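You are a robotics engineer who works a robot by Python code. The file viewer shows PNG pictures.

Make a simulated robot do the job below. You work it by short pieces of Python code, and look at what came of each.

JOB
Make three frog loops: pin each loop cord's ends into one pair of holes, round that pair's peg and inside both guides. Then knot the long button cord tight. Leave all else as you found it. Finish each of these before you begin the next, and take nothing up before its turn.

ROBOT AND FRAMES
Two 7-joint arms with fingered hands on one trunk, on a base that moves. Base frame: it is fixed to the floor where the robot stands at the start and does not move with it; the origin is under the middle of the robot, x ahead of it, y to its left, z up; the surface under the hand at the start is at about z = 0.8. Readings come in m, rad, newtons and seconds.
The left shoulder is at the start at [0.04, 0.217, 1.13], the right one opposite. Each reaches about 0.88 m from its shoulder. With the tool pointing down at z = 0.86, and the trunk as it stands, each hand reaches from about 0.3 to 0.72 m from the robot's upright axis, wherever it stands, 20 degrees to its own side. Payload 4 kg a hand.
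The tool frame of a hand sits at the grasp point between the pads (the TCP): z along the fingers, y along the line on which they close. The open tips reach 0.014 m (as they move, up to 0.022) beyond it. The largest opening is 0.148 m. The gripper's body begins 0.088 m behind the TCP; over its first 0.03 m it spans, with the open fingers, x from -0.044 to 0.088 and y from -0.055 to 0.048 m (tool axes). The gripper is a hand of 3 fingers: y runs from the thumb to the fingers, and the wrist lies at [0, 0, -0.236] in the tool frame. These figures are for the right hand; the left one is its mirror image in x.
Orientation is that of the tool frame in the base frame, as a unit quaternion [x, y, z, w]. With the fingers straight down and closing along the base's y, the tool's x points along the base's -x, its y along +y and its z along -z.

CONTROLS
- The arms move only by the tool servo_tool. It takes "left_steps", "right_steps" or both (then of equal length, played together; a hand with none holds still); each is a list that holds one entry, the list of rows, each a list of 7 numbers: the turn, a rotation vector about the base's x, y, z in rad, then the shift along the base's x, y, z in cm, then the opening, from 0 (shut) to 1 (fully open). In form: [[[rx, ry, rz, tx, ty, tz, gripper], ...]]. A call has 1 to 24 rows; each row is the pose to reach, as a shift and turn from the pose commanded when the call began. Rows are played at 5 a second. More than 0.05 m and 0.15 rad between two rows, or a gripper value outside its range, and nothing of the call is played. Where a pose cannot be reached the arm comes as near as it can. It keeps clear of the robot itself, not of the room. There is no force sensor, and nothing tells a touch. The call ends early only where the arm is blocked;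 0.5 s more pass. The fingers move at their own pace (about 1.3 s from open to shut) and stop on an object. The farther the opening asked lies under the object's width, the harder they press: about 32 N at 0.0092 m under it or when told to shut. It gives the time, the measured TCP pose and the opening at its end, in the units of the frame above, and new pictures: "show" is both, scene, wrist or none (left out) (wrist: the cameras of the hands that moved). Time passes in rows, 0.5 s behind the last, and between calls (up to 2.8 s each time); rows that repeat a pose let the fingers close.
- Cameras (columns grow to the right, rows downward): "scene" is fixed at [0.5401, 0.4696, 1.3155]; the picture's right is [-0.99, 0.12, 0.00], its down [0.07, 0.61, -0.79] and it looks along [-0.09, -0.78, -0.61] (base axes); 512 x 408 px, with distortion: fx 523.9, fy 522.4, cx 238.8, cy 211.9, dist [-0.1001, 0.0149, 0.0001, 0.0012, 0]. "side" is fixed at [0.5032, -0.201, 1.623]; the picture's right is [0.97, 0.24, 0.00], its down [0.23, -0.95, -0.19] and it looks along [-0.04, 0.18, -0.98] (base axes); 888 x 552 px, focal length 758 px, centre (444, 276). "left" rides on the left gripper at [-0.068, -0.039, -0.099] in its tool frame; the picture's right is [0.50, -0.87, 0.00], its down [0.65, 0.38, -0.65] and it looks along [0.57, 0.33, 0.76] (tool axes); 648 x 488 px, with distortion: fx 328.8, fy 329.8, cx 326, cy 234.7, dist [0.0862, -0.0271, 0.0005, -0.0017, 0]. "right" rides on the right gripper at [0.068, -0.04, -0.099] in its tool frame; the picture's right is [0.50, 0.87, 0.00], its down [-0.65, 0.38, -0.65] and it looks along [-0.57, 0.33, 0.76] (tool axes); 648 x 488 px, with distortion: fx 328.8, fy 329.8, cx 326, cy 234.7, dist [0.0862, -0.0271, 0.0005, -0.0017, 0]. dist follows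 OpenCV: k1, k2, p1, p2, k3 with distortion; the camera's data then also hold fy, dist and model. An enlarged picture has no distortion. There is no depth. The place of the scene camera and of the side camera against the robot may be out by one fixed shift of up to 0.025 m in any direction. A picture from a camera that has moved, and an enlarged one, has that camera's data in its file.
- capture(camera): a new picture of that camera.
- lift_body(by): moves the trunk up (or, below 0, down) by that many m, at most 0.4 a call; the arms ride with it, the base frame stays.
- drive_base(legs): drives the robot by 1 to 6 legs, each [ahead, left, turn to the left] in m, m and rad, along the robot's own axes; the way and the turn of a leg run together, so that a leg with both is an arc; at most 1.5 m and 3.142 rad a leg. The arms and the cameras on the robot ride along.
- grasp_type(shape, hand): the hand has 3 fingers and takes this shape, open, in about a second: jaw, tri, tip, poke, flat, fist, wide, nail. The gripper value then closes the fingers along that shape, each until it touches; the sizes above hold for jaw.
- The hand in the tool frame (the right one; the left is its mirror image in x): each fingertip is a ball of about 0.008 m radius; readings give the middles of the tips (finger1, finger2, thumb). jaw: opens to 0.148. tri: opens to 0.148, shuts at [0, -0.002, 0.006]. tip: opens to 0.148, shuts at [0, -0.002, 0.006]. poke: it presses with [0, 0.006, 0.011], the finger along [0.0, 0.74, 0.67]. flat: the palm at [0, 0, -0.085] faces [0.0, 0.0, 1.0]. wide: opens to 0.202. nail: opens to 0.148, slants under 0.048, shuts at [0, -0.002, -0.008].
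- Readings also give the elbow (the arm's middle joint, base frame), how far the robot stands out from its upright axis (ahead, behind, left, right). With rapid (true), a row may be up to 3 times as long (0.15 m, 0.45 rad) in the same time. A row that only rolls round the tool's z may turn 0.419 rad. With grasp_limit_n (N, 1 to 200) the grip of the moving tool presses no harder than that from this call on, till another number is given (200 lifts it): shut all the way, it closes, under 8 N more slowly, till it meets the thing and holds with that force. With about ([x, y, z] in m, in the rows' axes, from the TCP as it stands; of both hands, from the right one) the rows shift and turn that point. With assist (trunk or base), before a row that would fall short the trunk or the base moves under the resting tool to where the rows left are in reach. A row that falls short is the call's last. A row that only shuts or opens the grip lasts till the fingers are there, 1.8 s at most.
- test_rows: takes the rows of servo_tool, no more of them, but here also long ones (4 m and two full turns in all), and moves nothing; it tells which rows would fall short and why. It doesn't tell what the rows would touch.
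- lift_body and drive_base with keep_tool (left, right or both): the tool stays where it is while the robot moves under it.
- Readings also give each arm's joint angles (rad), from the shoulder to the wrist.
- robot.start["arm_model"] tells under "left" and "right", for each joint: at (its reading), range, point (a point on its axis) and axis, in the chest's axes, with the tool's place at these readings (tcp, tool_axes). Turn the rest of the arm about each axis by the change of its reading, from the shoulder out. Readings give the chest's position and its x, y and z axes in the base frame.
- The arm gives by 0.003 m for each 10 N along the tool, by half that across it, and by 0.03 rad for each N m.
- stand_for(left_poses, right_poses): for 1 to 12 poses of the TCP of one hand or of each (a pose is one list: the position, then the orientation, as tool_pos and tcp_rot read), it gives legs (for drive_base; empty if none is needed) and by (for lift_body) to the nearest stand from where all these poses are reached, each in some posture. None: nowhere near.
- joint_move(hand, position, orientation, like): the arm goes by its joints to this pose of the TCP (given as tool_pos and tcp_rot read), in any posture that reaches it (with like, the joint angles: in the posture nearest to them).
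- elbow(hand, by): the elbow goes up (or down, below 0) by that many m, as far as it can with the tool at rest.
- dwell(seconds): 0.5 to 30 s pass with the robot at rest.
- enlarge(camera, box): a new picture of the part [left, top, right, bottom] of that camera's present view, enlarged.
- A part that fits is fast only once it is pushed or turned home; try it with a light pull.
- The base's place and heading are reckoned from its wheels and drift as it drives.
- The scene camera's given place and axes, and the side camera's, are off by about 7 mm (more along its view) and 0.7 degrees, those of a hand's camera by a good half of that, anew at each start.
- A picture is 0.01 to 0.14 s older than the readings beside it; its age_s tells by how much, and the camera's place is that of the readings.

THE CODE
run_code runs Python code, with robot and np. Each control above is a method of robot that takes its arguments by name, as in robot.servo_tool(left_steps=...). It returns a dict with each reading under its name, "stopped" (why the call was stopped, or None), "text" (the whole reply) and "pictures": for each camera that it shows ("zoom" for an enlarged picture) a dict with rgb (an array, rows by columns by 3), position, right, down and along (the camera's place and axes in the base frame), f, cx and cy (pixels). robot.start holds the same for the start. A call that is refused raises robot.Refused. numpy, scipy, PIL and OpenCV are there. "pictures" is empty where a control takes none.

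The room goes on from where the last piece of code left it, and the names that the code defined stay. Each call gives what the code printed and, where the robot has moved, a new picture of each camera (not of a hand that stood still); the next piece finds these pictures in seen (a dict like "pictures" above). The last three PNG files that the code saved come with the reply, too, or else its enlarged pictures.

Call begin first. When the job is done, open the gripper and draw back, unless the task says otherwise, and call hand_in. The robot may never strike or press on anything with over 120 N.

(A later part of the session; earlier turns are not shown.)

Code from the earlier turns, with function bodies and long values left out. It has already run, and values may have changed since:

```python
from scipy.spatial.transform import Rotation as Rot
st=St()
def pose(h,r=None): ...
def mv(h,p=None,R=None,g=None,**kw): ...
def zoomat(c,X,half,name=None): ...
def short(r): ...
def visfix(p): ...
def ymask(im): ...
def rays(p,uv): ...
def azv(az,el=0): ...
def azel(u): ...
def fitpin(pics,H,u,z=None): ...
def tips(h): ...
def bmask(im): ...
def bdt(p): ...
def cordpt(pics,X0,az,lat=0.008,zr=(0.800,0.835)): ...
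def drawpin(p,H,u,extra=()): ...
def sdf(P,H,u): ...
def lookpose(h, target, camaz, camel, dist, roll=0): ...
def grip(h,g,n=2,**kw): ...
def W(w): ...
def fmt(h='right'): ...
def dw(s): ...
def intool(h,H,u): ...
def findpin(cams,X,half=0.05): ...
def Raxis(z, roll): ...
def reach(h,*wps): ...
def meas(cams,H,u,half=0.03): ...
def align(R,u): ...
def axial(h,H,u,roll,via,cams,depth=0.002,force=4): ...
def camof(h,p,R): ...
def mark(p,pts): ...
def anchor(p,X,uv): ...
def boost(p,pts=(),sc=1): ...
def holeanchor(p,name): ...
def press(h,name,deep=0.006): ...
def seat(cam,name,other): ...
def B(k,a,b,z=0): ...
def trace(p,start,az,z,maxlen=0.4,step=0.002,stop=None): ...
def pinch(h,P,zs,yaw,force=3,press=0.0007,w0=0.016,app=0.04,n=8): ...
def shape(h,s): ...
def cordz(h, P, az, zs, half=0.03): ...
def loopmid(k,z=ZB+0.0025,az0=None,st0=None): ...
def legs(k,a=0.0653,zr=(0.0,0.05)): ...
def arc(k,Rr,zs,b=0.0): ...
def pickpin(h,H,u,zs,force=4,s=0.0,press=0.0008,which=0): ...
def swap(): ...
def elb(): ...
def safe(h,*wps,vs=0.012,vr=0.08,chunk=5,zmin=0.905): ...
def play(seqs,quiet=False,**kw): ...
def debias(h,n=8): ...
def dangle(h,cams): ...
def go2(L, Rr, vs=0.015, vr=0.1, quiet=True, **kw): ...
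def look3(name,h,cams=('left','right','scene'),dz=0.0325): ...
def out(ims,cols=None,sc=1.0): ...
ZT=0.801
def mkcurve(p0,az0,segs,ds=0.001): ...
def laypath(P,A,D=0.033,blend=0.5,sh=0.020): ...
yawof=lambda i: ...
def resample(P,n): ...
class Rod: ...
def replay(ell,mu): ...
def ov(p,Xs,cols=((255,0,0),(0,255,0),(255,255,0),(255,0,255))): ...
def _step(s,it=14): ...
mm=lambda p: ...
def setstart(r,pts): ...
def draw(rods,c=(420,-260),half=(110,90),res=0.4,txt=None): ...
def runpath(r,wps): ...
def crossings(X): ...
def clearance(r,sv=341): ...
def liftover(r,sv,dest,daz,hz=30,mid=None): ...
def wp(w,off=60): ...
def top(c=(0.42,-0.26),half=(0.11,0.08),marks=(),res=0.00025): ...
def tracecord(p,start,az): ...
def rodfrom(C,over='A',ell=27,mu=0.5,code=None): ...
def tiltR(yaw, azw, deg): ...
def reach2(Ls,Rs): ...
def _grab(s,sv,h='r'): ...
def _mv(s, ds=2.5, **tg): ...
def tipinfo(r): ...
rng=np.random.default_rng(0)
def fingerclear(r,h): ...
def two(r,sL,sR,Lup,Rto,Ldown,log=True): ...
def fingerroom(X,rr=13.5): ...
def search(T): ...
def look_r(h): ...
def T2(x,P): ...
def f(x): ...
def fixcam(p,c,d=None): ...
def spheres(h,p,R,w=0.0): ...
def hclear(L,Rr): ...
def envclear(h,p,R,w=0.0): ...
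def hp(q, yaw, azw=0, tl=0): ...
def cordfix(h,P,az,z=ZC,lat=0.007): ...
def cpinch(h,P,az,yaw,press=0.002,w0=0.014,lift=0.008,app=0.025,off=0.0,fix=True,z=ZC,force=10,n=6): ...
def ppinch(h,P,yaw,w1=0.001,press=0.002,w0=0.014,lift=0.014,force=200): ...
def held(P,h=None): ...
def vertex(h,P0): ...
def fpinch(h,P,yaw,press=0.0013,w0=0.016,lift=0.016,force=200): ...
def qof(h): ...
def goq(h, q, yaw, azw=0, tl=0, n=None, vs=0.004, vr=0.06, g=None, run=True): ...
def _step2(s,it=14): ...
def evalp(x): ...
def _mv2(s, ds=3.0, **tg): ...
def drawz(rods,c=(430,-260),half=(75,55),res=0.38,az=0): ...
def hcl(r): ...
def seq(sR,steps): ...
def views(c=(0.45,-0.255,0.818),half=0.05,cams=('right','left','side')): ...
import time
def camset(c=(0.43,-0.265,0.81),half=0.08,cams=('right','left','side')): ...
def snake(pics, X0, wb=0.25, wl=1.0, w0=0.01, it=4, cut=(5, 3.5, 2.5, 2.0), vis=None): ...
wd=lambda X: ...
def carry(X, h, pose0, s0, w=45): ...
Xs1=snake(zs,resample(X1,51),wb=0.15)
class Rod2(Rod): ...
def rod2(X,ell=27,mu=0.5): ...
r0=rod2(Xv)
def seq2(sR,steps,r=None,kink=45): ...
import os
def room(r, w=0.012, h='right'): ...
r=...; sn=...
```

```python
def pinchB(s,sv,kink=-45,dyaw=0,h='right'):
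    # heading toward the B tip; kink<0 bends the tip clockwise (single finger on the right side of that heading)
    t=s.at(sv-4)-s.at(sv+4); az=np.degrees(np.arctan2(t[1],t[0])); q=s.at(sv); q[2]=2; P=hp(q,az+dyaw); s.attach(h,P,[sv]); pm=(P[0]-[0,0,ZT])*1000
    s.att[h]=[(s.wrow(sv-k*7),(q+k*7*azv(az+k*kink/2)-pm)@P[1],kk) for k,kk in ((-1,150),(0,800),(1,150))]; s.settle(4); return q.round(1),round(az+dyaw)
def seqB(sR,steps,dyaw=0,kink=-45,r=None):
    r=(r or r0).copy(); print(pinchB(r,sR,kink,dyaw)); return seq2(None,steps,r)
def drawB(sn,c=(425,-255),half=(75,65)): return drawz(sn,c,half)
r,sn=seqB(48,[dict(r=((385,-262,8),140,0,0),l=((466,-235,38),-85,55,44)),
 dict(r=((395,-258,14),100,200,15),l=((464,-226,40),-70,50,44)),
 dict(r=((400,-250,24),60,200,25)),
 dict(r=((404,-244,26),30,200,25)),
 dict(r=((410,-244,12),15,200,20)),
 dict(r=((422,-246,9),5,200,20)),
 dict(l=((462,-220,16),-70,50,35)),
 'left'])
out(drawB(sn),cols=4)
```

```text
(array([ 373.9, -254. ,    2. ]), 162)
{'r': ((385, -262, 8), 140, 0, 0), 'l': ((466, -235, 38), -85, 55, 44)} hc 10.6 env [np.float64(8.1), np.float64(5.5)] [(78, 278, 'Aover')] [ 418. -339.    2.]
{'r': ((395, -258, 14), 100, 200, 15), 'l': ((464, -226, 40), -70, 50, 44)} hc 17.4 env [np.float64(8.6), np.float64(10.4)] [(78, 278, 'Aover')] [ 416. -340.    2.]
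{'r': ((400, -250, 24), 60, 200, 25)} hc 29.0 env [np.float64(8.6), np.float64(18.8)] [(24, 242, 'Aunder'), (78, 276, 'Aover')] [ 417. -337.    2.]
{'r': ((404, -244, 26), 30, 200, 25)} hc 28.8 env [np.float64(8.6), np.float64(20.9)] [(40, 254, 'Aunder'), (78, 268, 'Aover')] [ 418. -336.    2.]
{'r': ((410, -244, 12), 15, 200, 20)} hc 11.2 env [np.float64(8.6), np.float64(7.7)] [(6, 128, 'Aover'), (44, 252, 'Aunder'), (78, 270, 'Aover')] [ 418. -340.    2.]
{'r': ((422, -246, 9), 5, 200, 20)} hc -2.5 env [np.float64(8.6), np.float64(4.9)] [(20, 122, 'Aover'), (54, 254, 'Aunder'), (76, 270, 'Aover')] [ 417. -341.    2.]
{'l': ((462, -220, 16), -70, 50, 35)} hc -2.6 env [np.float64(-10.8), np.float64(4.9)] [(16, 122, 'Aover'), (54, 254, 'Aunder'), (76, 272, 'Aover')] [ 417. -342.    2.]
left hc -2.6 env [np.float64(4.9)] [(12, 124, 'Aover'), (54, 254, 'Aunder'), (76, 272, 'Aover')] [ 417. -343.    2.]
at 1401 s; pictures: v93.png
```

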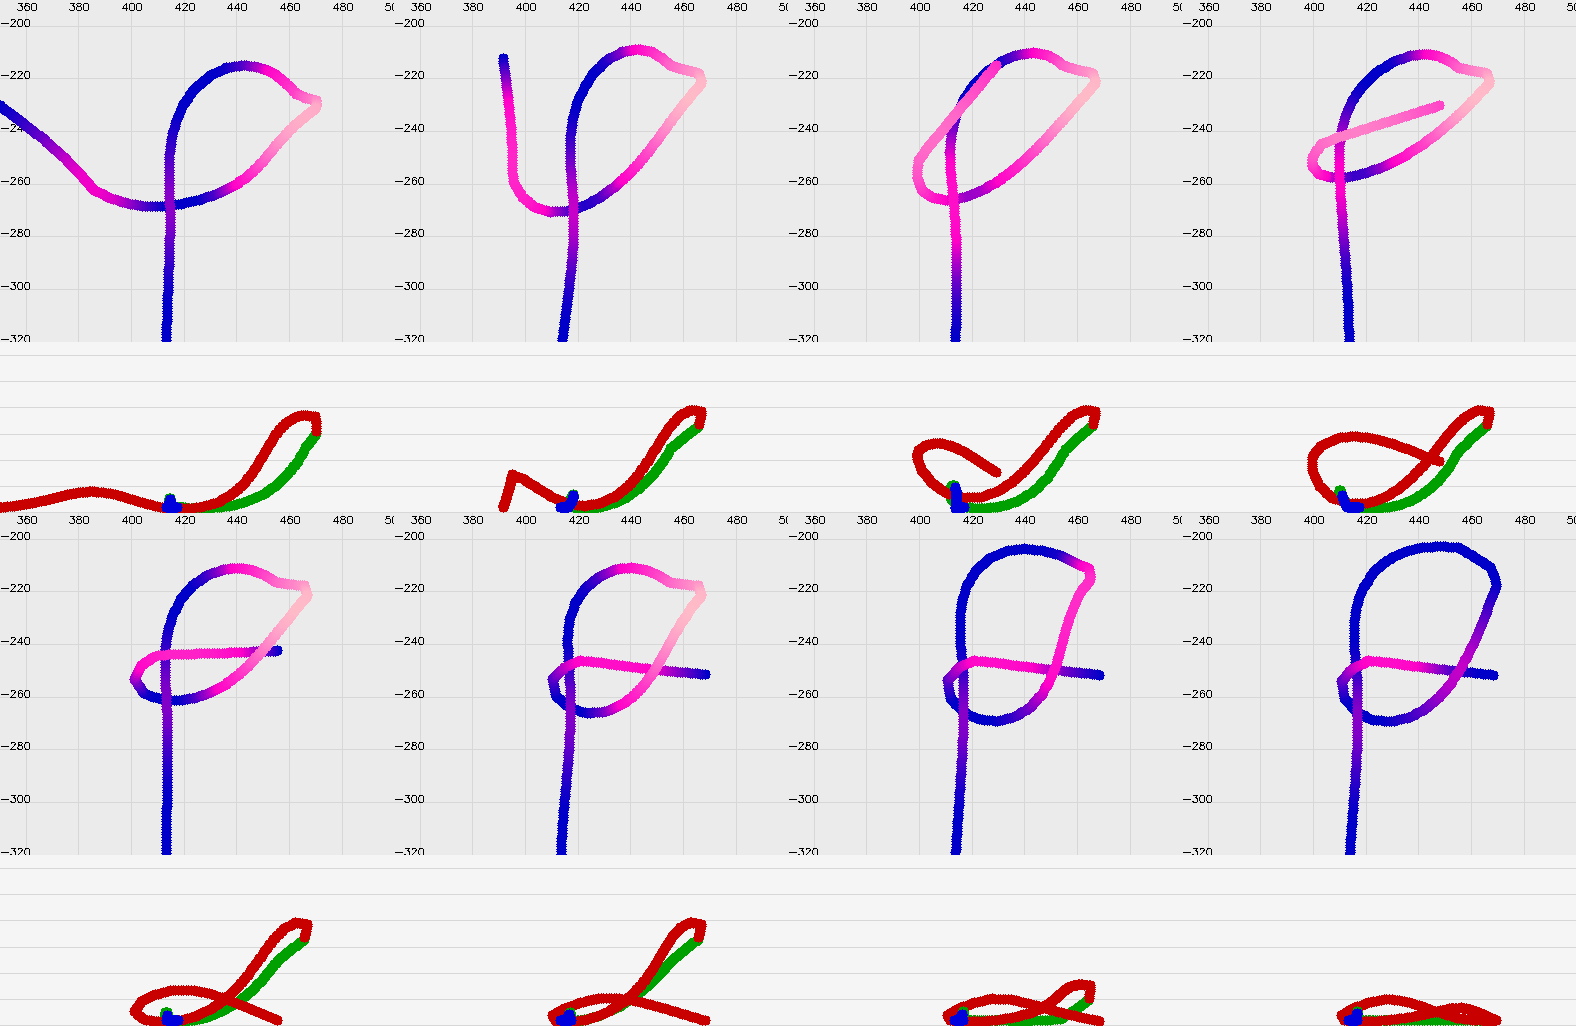

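```python
stepsB=[dict(r=((394,-268,8),145,0,0),l=((470,-246,38),-95,50,44)),
 dict(r=((404,-274,22),110,200,15),l=((472,-240,44),-80,42,44)),
 dict(r=((408,-270,40),70,200,28)),
 dict(r=((410,-264,40),30,195,32)),
 dict(r=((412,-264,24),5,190,32)),
 dict(r=((420,-266,12),-5,190,32)),
 dict(r=((430,-268,9),-10,190,32),l=((472,-236,36),-75,42,44)),
 dict(l=((474,-234,20),-72,30,38)),
 'left']
r,sn=seqB(58,stepsB)
out(drawB(sn[1:],(435,-270),(75,65)),cols=4)
```

```text
(array([ 383.5, -256.8,    2. ]), 165)
{'r': ((394, -268, 8), 145, 0, 0), 'l': ((470, -246, 38), -95, 50, 44)} hc 7.9 env [np.float64(11.0), np.float64(5.5)] [(78, 278, 'Aover')] [ 418. -341.    2.]
{'r': ((404, -274, 22), 110, 200, 15), 'l': ((472, -240, 44), -80, 42, 44)} hc 16.1 env [np.float64(16.4), np.float64(18.6)] [(78, 278, 'Aover')] [ 414. -350.    2.]
{'r': ((408, -270, 40), 70, 200, 28)} hc 29.1 env [np.float64(16.4), np.float64(34.5)] [(84, 276, 'Aover')] [ 414. -346.    2.]
{'r': ((410, -264, 40), 30, 195, 32)} hc 37.3 env [np.float64(16.4), np.float64(34.0)] [(50, 266, 'Aunder'), (84, 276, 'Aover')] [ 415. -340.    2.]
{'r': ((412, -264, 24), 5, 190, 32)} hc 30.5 env [np.float64(16.4), np.float64(18.3)] [(48, 272, 'Aunder'), (84, 276, 'Aover')] [ 417. -340.    2.]
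{'r': ((420, -266, 12), -5, 190, 32)} hc 22.4 env [np.float64(16.4), np.float64(6.6)] [(10, 134, 'Aover'), (50, 274, 'Aunder'), (80, 276, 'Aover')] [ 416. -340.    2.]
{'r': ((430, -268, 9), -10, 190, 32), 'l': ((472, -236, 36), -75, 42, 44)} hc 19.5 env [np.float64(9.4), np.float64(3.8)] [(22, 120, 'Aover'), (56, 272, 'Aunder'), (80, 278, 'Aover')] [ 414. -342.    2.]
{'l': ((474, -234, 20), -72, 30, 38)} hc 19.9 env [np.float64(1.3), np.float64(3.8)] [(22, 118, 'Aover'), (58, 270, 'Aunder'), (80, 278, 'Aover')] [ 414. -344.    2.]
left hc 19.9 env [np.float64(3.8)] [(16, 122, 'Aover'), (58, 270, 'Aunder'), (78, 278, 'Aover')] [ 414. -344.    2.]
at 1401 s; pictures: v94.png
```

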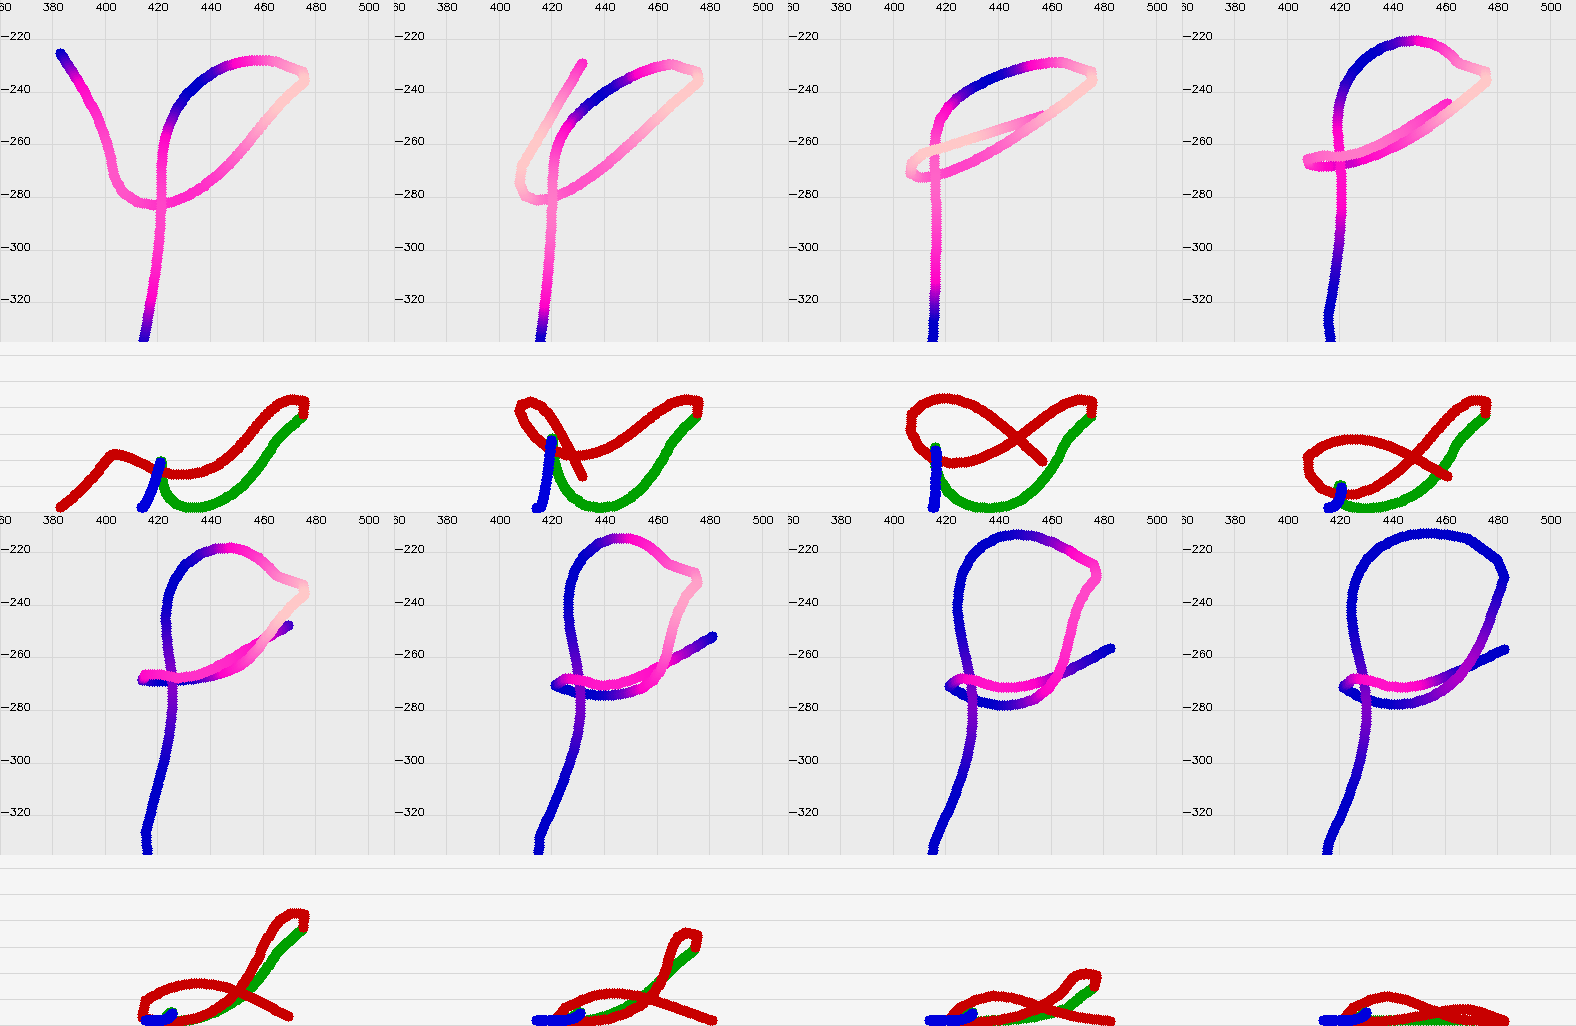

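```python
stepsB=[dict(r=((394,-268,8),145,0,0),l=((470,-246,38),-95,50,44)),
 dict(r=((404,-272,20),110,200,15),l=((476,-242,44),-85,42,44)),
 dict(r=((408,-266,34),70,200,25)),
 dict(r=((410,-262,34),30,195,28)),
 dict(r=((412,-262,16),10,185,25)),
 dict(r=((416,-266,8),-15,180,20),l=((476,-238,46),-80,42,44)),
 dict(r=((424,-272,7),-45,175,18),l=((476,-232,40),-75,42,44)),
 dict(r=((430,-284,7),-55,175,18),l=((476,-234,20),-72,30,38)),
 'left',
 dict(r=((440,-294,7),-55,175,18)),
 dict(r=((440,-294,7),-85,150,18))]
r,sn=seqB(58,stepsB)
out(drawB(sn[3:],(435,-280),(75,75)),cols=4)
```

```text
(array([ 383.5, -256.8,    2. ]), 165)
{'r': ((394, -268, 8), 145, 0, 0), 'l': ((470, -246, 38), -95, 50, 44)} hc 7.9 env [np.float64(11.0), np.float64(5.5)] [(78, 278, 'Aover')] [ 418. -341.    2.]
{'r': ((404, -272, 20), 110, 200, 15), 'l': ((476, -242, 44), -85, 42, 44)} hc 16.9 env [np.float64(19.1), np.float64(16.6)] [(78, 278, 'Aover')] [ 414. -348.    2.]
{'r': ((408, -266, 34), 70, 200, 25)} hc 29.2 env [np.float64(19.1), np.float64(28.9)] [(80, 278, 'Aover')] [ 414. -343.    2.]
{'r': ((410, -262, 34), 30, 195, 28)} hc 38.9 env [np.float64(19.1), np.float64(28.5)] [(50, 266, 'Aunder'), (80, 278, 'Aover')] [ 414. -338.    2.]
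{'r': ((412, -262, 16), 10, 185, 25)} hc 25.7 env [np.float64(19.1), np.float64(11.0)] [(12, 124, 'Aover'), (48, 270, 'Aunder'), (80, 278, 'Aover')] [ 416. -339.    2.]
{'r': ((416, -266, 8), -15, 180, 20), 'l': ((476, -238, 46), -80, 42, 44)} hc 18.2 env [np.float64(18.4), np.float64(3.9)] [(8, 128, 'Aover'), (48, 276, 'Aunder'), (76, 276, 'Aover')] [ 415. -340.    2.]
{'r': ((424, -272, 7), -45, 175, 18), 'l': ((476, -232, 40), -75, 42, 44)} hc 20.3 env [np.float64(13.4), np.float64(3.2)] [(4, 126, 'Aover'), (34, 88, 'Aunder'), (46, 282, 'Aunder'), (76, 276, 'Aover')] [ 413. -341.    2.]
{'r': ((430, -284, 7), -55, 175, 18), 'l': ((476, -234, 20), -72, 30, 38)} hc 35.2 env [np.float64(1.3), np.float64(3.0)] [(10, 106, 'Aunder'), (50, 292, 'Aunder'), (76, 276, 'Aover')] [ 411. -341.    2.]
left hc 35.2 env [np.float64(3.0)] [(50, 294, 'Aunder'), (76, 276, 'Aover')] [ 411. -341.    2.]
{'r': ((440, -294, 7), -55, 175, 18)} hc 99 env [np.float64(3.0)] [(56, 292, 'Aunder'), (78, 274, 'Aover')] [ 409. -342.    2.]
{'r': ((440, -294, 7), -85, 150, 18)} hc 99 env [np.float64(2.9)] [(54, 294, 'Aunder'), (78, 274, 'Aover')] [ 410. -341.    2.]
at 1401 s; pictures: v95.png
```

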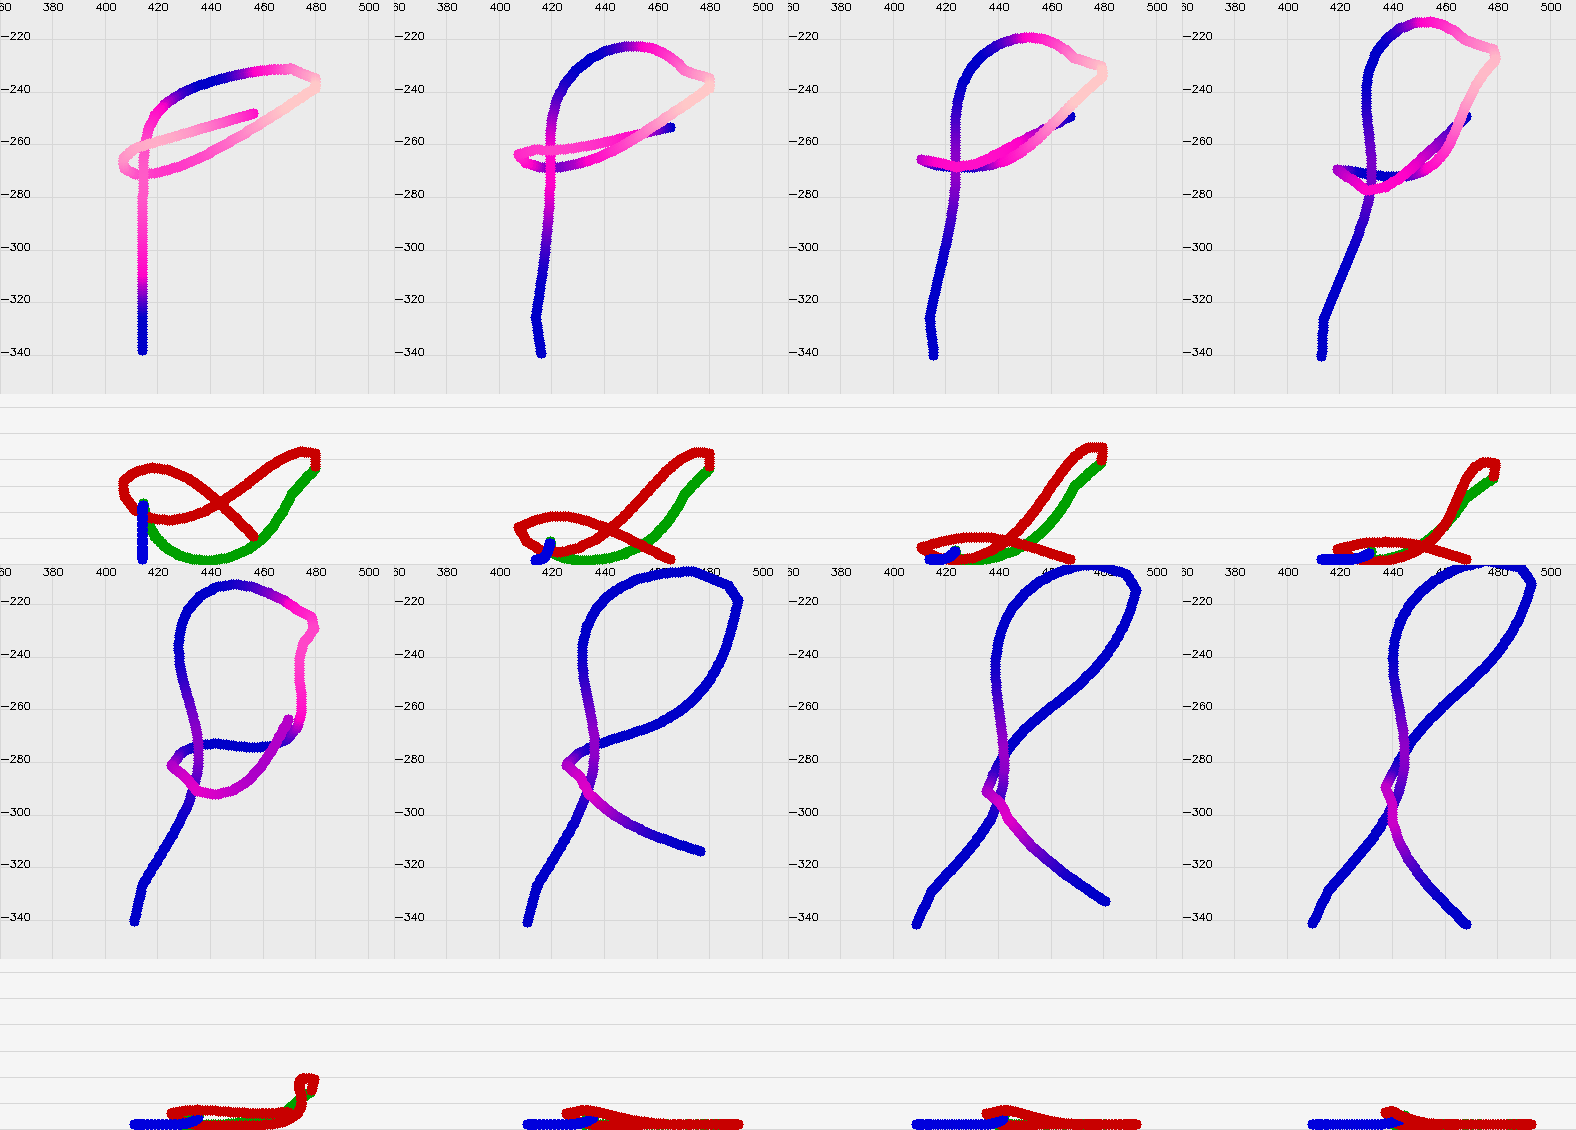

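```python
def prot(r):
    cr=crossings(r.X); k=[c[2] for c in cr]
    ok=k==['Aover','Aunder','Aover'] and cr[0][1]<cr[1][1]
    Y=resample(r.X,351); return ok,(cr[0][0] if ok else 0),round(float(np.linalg.norm(Y[70:,:2]-Y[6,:2],axis=1).min()),1)
def stepsof(x):
    return [dict(r=((x[0],x[1],8),140,0,0),l=((x[2],x[3],38),-95,50,44)),
     dict(r=((x[4],x[5],x[6]),90,200,18),l=((x[7],x[8],x[9]),x[10],45,44)),
     dict(r=((x[11],x[12],x[13]),x[14],195,26)),
     dict(r=((x[15],x[16],11),x[17],190,24)),
     dict(r=((x[18],x[19],8),x[20],190,26),l=((x[21],x[22],x[23]),x[24],40,44)),
     dict(l=((x[25],x[26],18),x[27],30,38))]
def evalB(x,sR=52,ell=27,mu=0.5,kink=-45,keep=False):
    r=r0.copy(); r.K*=(ell/r.ell)**3; r.K3*=(ell/r.ell)**3; r.ell=ell; r.mu=mu; pinchB(r,sR,kink,0); hc=99; ev=99; sn=[]
    for s_ in stepsof(x):
        r.go(4,**s_); hc=min(hc,r.minc); ev=min(ev,envclear('left',*r.hand['left'])[0]); sn.append(r.X.copy())
    p0=prot(r); r.let('left'); sn.append(r.X.copy()); ok,p,cl=prot(r)
    sc=(cl+0.3*p if ok else -10+0.3*p0[1])+min(hc-6,0)*0.7+min(ev-2,0)*0.7
    return (sc,(ok,p,cl,p0[1],float(hc),float(ev)))+((sn,r) if keep else ())
xB=np.array([388,-266, 470,-246, 400,-262,20, 474,-240,42,-78, 408,-254,26,35, 414,-254,10, 426,-258,-10, 474,-232,38,-70, 472,-230,-70.])
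t0=time.time(); res_=evalB(xB,keep=True); print(res_[:2],time.time()-t0); out(drawB(res_[2],(435,-270),(75,70)),cols=4)
```

```text
(np.float64(13.66), (True, 18, 9.8, 18, 10.2, -0.2)) 3.5697720050811768
at 1401 s; pictures: v96.png
```

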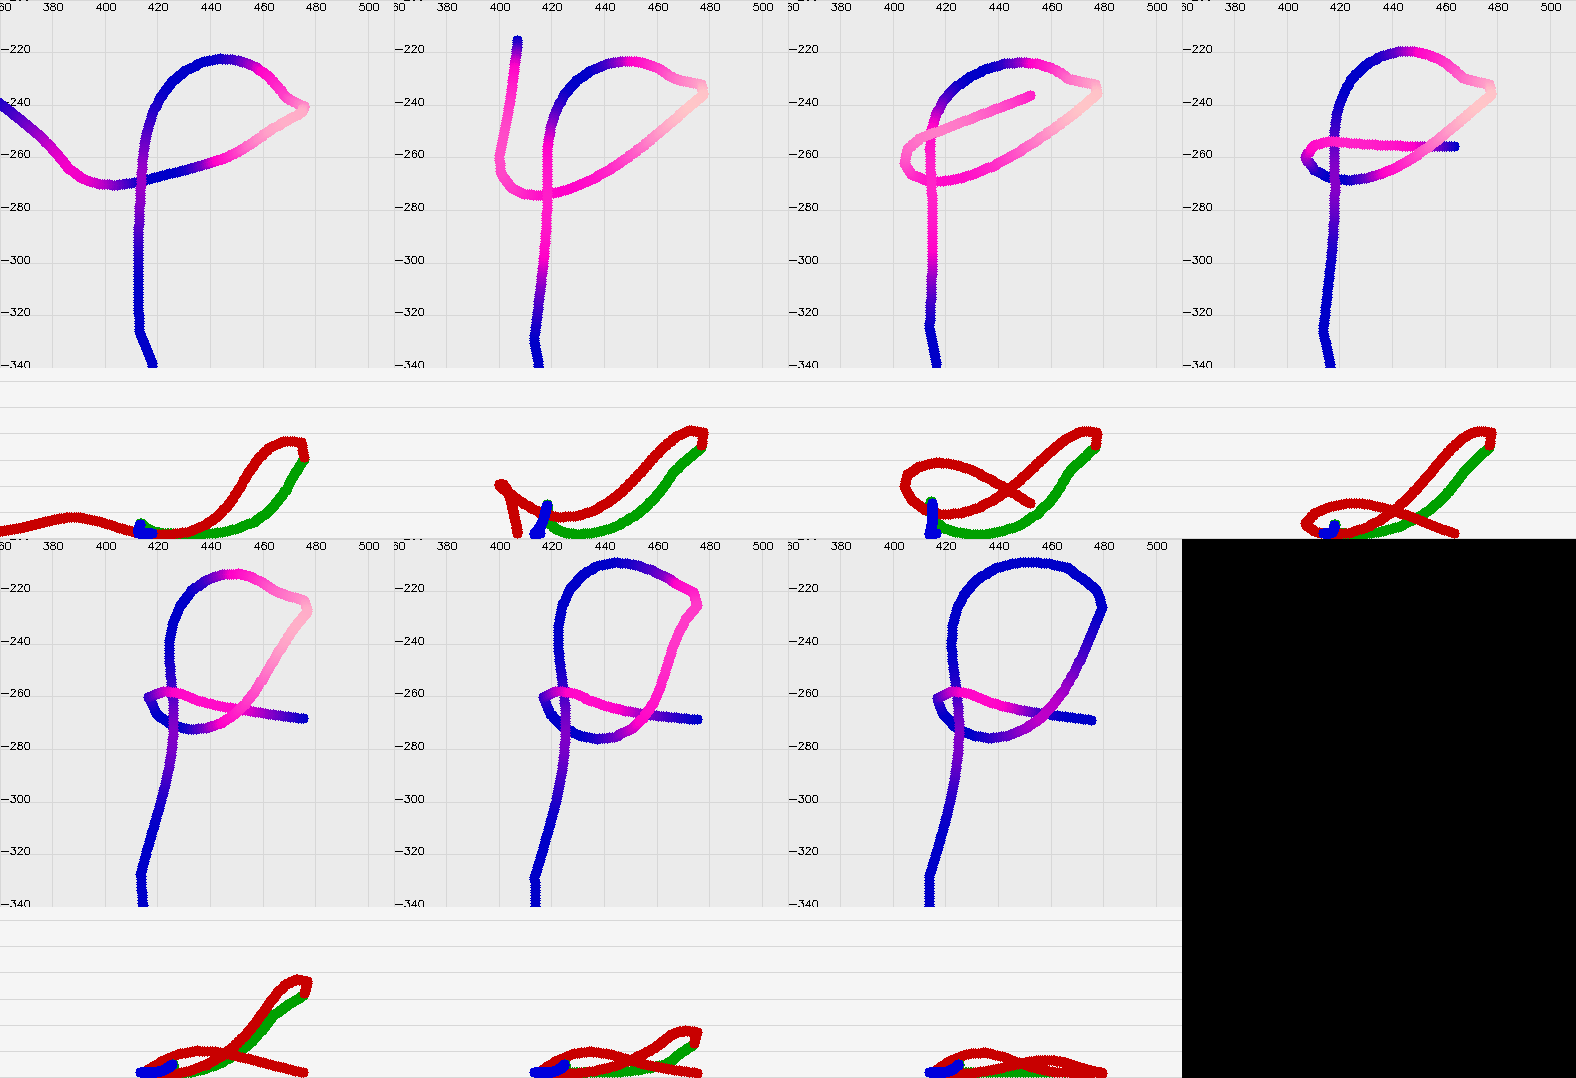

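```python
popB=[]; sigB=np.array([4,4, 3,3, 4,4,3, 4,4,3,7, 4,4,3,8, 4,4,8, 4,4,10, 4,4,3,8, 4,4,10, 2.5])
def evB(x): return evalB(x[:-1],sR=float(np.clip(x[-1],44,60)))
x=np.r_[xB,52]; popB.append((*evB(x),x))
def searchB(T,k=0.8):
    t0=time.time()
    while time.time()-t0<T:
        popB.sort(key=lambda a:-a[0]); b=np.mean([a[2] for a in popB[:3]],0); x=(b+sigB*rng.normal(size=len(sigB))*k).round(); popB.append((*evB(x),x))
    popB.sort(key=lambda a:-a[0]); print(len(popB))
    for a in popB[:4]: print(round(a[0],1),a[1],a[2].astype(int).tolist())
searchB(230)
res_=evalB(popB[0][2][:-1],sR=popB[0][2][-1],keep=True); out(drawB(res_[2],(435,-270),(75,70)),cols=4)
```

```text
59
29.6 (True, 28, 22.3, 32, 4.5, 2.7) [391, -277, 473, -236, 390, -259, 25, 472, -230, 41, -77, 408, -261, 25, 24, 416, -255, -17, 435, -256, -44, 463, -247, 37, -65, 470, -221, -27, 50]
28.6 (True, 26, 20.8, 28, 7.0, 7.6) [386, -269, 471, -233, 392, -255, 20, 477, -236, 36, -82, 406, -263, 21, 25, 412, -259, 0, 425, -254, -43, 457, -243, 35, -62, 469, -227, -27, 52]
28.4 (True, 28, 21.0, 30, 4.8, 1.7) [388, -278, 470, -240, 390, -263, 22, 475, -226, 35, -84, 412, -262, 25, 24, 413, -261, -10, 429, -256, -46, 460, -249, 38, -62, 474, -222, -31, 51]
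28.1 (True, 26, 20.3, 30, 9.4, 2.7) [390, -275, 473, -233, 392, -262, 23, 473, -229, 36, -81, 412, -265, 23, 23, 412, -250, -2, 428, -257, -42, 464, -247, 39, -74, 472, -219, -27, 50]
at 1401 s; pictures: v97.png
```

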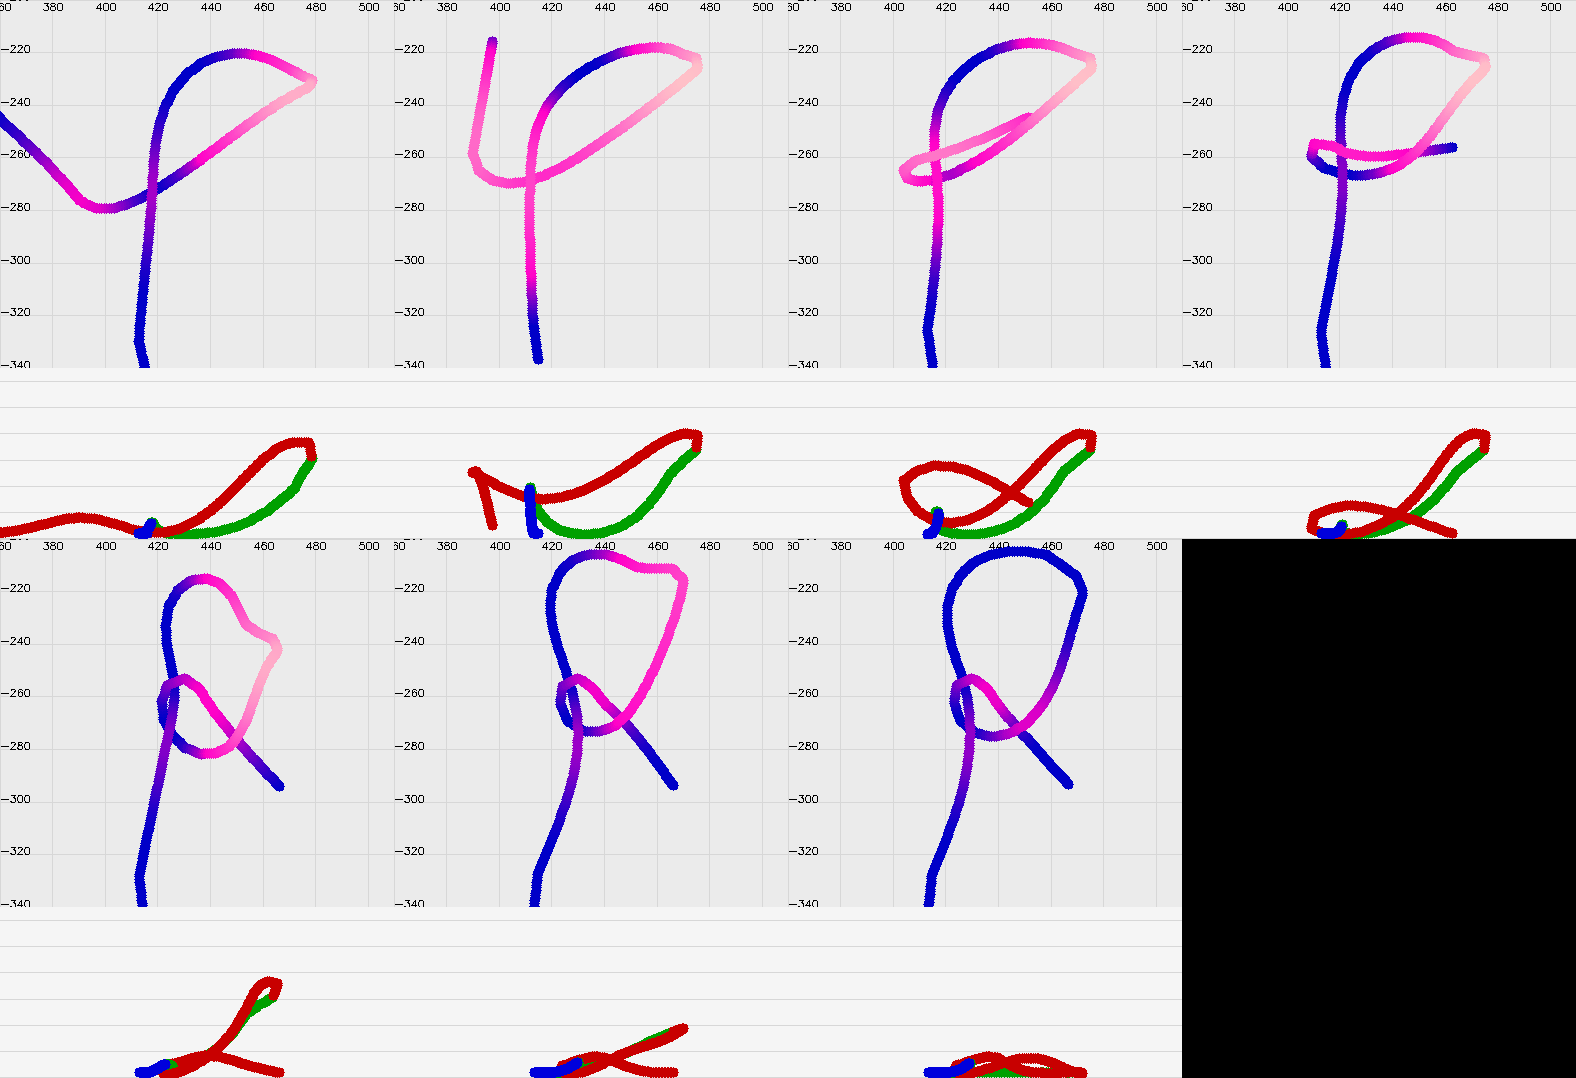

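```python
print(st.r["right joints allow a turn about the tool's z of"] if "right joints allow a turn about the tool's z of" in st.r else None, st.r['right_joint angles'], st.r['right_elbow'])
print([j['range'] for j in robot.start['arm_model']['right']['joints']] if 'joints' in robot.start['arm_model']['right'] else robot.start['arm_model']['right'])
print(st.g['right'])
p,R=st.cmd['right']
mv('right',p+[0,0,0.03],g=W(0.03),quiet=True)
goq('right',(360,-290,70),40,0,0,vs=0.015,vr=0.1)
for w in (0.016,0.010,0.005):
    grip('right',W(w),n=3,grasp_limit_n=200); print(w,fmt('right'))
grip('right',0,n=4,grasp_limit_n=200); print(0,fmt('right'))
grip('right',W(0.016),n=4); print(st.r["right joints allow a turn about the tool's z of"], st.r['right_joint angles'], st.r['right_elbow'])
```

```text
None [1.449, 0.176, -1.602, 1.232, -1.861, 1.536, 0.672] [0.1007, -0.4631, 1.1317]
{'at': [1.63398, 1.10985, -1.38911, 2.06979, -2.20994, 2.20121, 1.76907], 'range': [[-1.15192, 2.96706], [-0.40143, 2.56563], [-2.56563, 2.56563], [0.03491, 2.51327], [-2.86234, 2.86234], [-2.86234, 2.86234], [-3.00197, 3.00197]], 'point': [[0.0352, -0.1452, 0.0011], [0.0352, -0.2153, 0.0012], [0.0838, -0.3134, 0.0046], [0.2233, -0.5292, 0.0197], [0.2963, -0.4743, 0.0413], [0.3999, -0.3208, 0.0782], [0.4003, -0.3208, 0.0232]], 'axis': [[0.0, -1.0, 0.0011], [0.0674, -0.0011, -0.9977], [0.4438, -0.8956, 0.031], [-0.2277, -0.0793, 0.9705], [0.5487, 0.8129, 0.1952], [-0.167, 0.8485, -0.5021], [0.0074, -0.0008, -1.0]], 'slides': [False, False, False, False, False, False, False], 'tcp': [0.4017, -0.321, -0.1575], 'tool_axes': [[-1.0, -0.0002, -0.0074], [-0.0002, 1.0, -0.0008], [0.0074, -0.0008, -1.0]]}
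0.6756756756756758
right hand clear 51.7 env 58.8 every row is in reach
0.016 r [15.5 15.6 15.9] z [5.6 4.8 6. ] w 17.2
0.01 r [12.5 12.4 12.3] z [6.2 4.6 5.2] w 10.1
0.005 r [ 8.8  9.3 10. ] z [4.8 4.7 5.9] w 5.3
0 r [6.5 6.6 5. ] z [5.5 4.1 5.7] w 0.0
[2.443, -4.189] [1.581, 0.082, -1.758, 1.595, -2.066, 1.656, 1.087] [0.1284, -0.4445, 1.1731]
at 1413 s; pictures: scene, right, side
```

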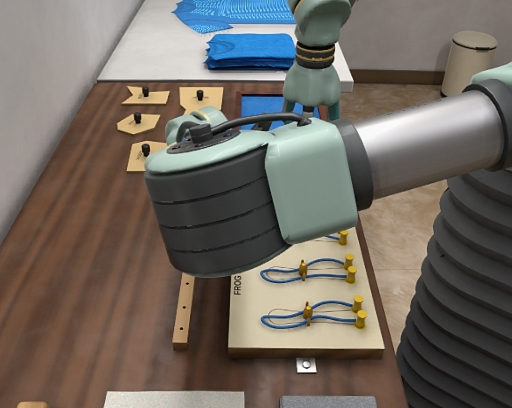

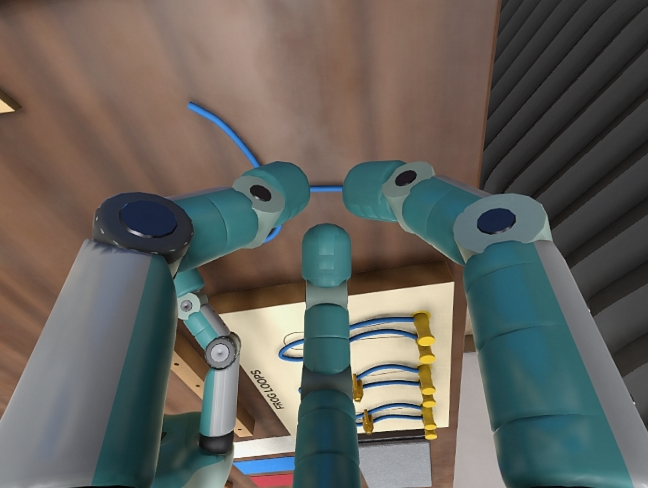

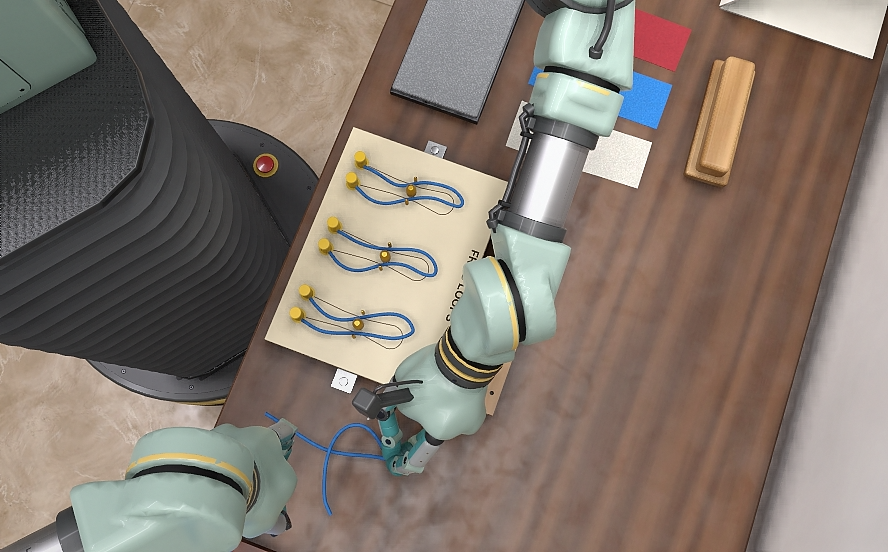

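```python
goq('right',(345,-285,80),110,0,0,vs=0.015,vr=0.13)
goq('right',(345,-285,80),195,0,0,vs=0.015,vr=0.13)
print(st.r["right joints allow a turn about the tool's z of"], st.r['right_joint angles'], st.r['right_elbow'])
for yw in (262,272,282):
    A=hp((360,-270,60),240); B_=hp((375,-254,30),yw); C_=hp((375,-254,0),yw)
    print(yw,reach('right',A,B_,C_),hclear((*st.cmd['left'],0),(*C_,0.016)),envclear('right',*C_,0.016))
def pathclear(x,dy):
    P={'left':st.cmd['left'],'right':hp((375,-254,1),162+dy)}; o=[]
    for s_ in stepsof(x):
        Q=dict(P)
        if 'r' in s_: t=s_['r']; Q['right']=hp(t[0],t[1]+dy,t[2],t[3])
        if 'l' in s_: Q['left']=hp(*s_['l'])
        m=(99,); e=99
        for k in np.linspace(0,1,9):
            Z={h:(P[h][0]+(Q[h][0]-P[h][0])*k,Rot.from_rotvec(Rot.from_matrix(Q[h][1]@P[h][1].T).as_rotvec()*k).as_matrix()@P[h][1]) for h in P}
            m=min(m,hclear((*Z['left'],0),(*Z['right'],0))); e=min(e,envclear('right',*Z['right'])[0])
        o.append((float(m[0]),*m[1:],float(e))); P=Q
    return o
for dy in (0,120): print(dy,pathclear(popB[0][2],dy))
```

```text
right hand clear 55.4 env 68.5 every row is in reach
right hand clear 13.8 env 77.5 every row is in reach
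[5.061, -1.396] [1.768, 0.061, -1.969, 1.672, -1.791, 1.386, -1.492] [0.13, -0.4376, 1.2331]
262 ok (np.float64(20.9), 28, 25) (np.float64(-2.5), 0)
272 ok (np.float64(20.9), 28, 25) (np.float64(-2.5), 0)
282 ok (np.float64(20.9), 28, 25) (np.float64(-2.5), 0)
0 [(7.8, 28, 29, -1.5), (27.5, 2, 4, 5.5), (35.0, 3, 20, 19.8), (19.3, 2, 20, 6.8), (4.5, 1, 19, 3.1), (4.5, 1, 19, 3.1)]
120 [(20.9, 28, 25, -1.5), (27.5, 2, 12, 5.5), (35.0, 3, 4, 19.8), (19.3, 2, 4, 6.8), (4.5, 1, 3, 3.1), (4.5, 1, 3, 3.1)]
at 1422 s; pictures: scene, right, side
```

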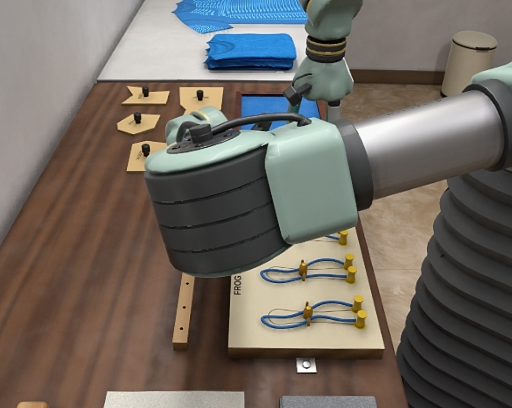

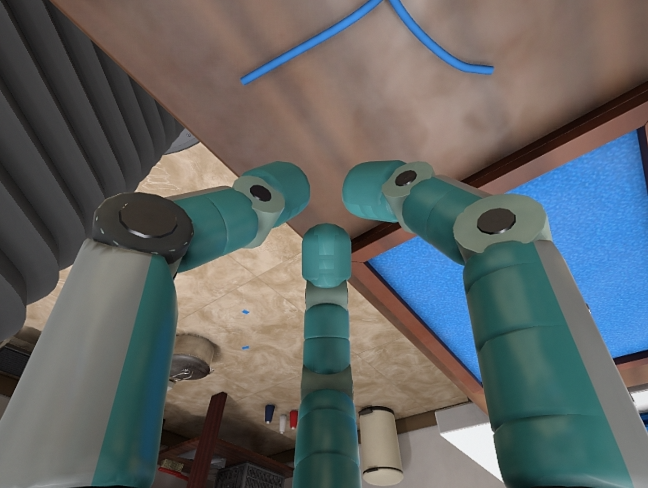

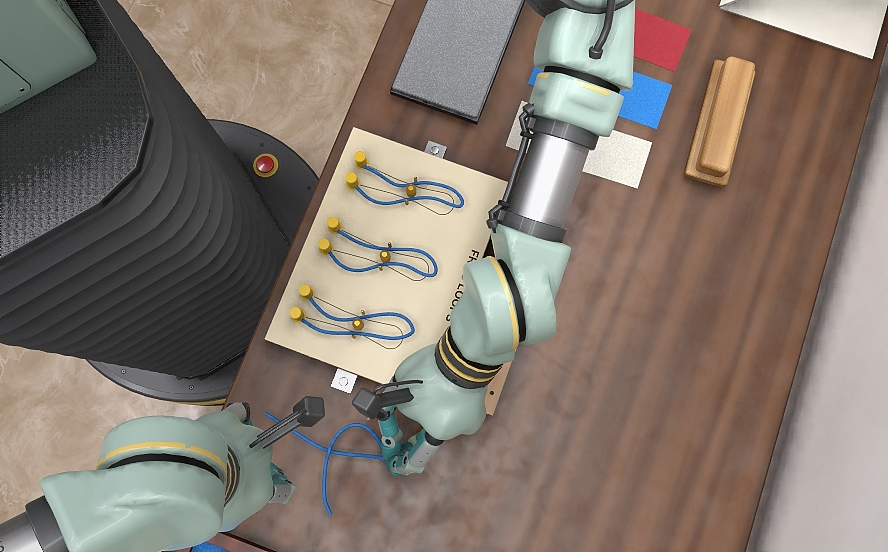

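```python
xb=np.mean([a[2] for a in popB[:4]],0).round(); print(xb.astype(int).tolist())
for kw in (dict(),dict(ell=23),dict(ell=32),dict(mu=0.3),dict(mu=0.9),dict(kink=-20),dict(kink=-70)):
    print(kw,evalB(xb[:-1],sR=51,**kw))
goq('right',(362,-268,60),245,0,0,vs=0.012,vr=0.12)
goq('right',(376,-254.5,24),280,0,0,vs=0.008,vr=0.1)
debias('right') if False else None
print(pose('right')[0]-st.cmd['right'][0], st.r['right_joint angles'], st.r['right_elbow'])
a=zoomat('right',wd([368,-252,2]),0.05); b=zoomat('left',wd([380,-255,2]),0.06)
print(cordfix('right',np.array([0.376,-0.2545]),162))
C=tracecord(a,[0.345,-0.243],162); print((C[[0,-1]]*1000).round(1),len(C))
out([ov(a,[wd(Xs1)]),ov(b,[wd(Xs1)])],cols=2)
```

```text
[389, -275, 472, -236, 391, -260, 22, 474, -230, 37, -81, 410, -263, 24, 24, 413, -256, -7, 429, -256, -44, 461, -246, 37, -66, 471, -222, -28, 51]
{} (31.1, (True, 28, 22.7, 32, 7.5, 2.4))
{'ell': 23} (-10.0, (False, 0, 27.8, 0, 7.5, 2.4))
{'ell': 32} (29.9, (True, 28, 21.5, 32, 7.5, 2.4))
{'mu': 0.3} (28.9, (True, 28, 20.5, 30, 7.5, 2.4))
{'mu': 0.9} (30.1, (True, 28, 21.7, 32, 7.5, 2.4))
{'kink': -20} (29.5, (True, 28, 21.1, 30, 7.5, 2.4))
{'kink': -70} (29.700000000000003, (True, 28, 21.3, 30, 7.5, 2.4))
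right hand clear 16.2 env 57.5 every row is in reach
right hand clear 18.7 env 21.5 every row is in reach
[-0.0011  0.0015  0.0011] [1.698, -0.098, -2.079, 1.511, -1.744, 1.251, -2.93] [0.1659, -0.3925, 1.2073]
lateral [np.float64(-1.3), np.float64(-1.3), np.float64(-1.4)] halfwidth [np.float64(1.7), np.float64(1.7), np.float64(1.7)]
(array([ 0.3764, -0.2533]), {'position': array([ 0.3265, -0.1942,  0.9339]), 'right': array([0.7679, 0.6406, 0.0009]), 'down': array([ 0.4862, -0.5837,  0.6503]), 'along': array([ 0.4171, -0.4989, -0.7597]), 'f': 924.6, 'cx': 327.4, 'cy': 401.2, 'age_s': 0.046, 'rgb': array([[[141, 121, 113],
        [139, 119, 111],
        [139, 120, 111],
        ...,
        [113, 100,  94],
        [112,  98,  92],
        [114, 100,  94]],

       [[137, 118, 110],
        [137, 117, 109],
        [138, 118, 110],
        ...,
        [116, 103,  96],
        [114, 100,  94],
        [115, 101,  94]],

       [[134, 115, 107],
        [135, 114, 106],
        [136, 116, 108],
        ...,
        [114, 101,  94],
        [116, 102,  95],
        [117, 102,  95]],

       ...,

       [[114,  90,  77],
        [113,  88,  75],
        [115,  89,  76],
        ...,
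        [ 85,  63,  50],
        [ 85,  63,  50],
        [ 84,  62,  49]],

       [[116,  90,  79],
        [114,  89,  77],
        [115,  89,  76],
        ...,
        [ 82,  61,  48],
        [ 84,  63,  50],
        [ 83,  63,  49]],

       [[117,  91,  80],
        [115,  90,  79],
        [114,  89,  77],
        ...,
        [ 83,  62,  49],
        [ 84,  63,  50],
        [ 83,  63,  48]]], shape=(488, 648, 3), dtype=uint8), 'cam': 'right', '_dt': array([[-152.5748, -151.9339, -150.9971, ..., -382.8069, -383.5928,
        -384.1307],
       [-152.5793, -151.9384, -151.0016, ..., -382.4585, -383.245 ,
        -383.7834],
       [-152.5893, -151.9485, -151.0117, ..., -381.9501, -382.7377,
        -383.2768],
       ...,
       [-391.7711, -391.1503, -390.2427, ...,  -25.0949,  -26.0282,
         -26.6667],
       [-392.0039, -391.3834, -390.4764, ...,  -25.0338,  -25.9693,
         -26.6093],
       [-392.1641, -391.5438, -390.6372, ...,  -25.0066,  -25.9431,
         -26.5837]], shape=(488, 648))})
[[ 388.4 -257.9]
 [ 328.2 -236.5]] 33
at 1430 s; pictures: scene, right, side, v98.png
```

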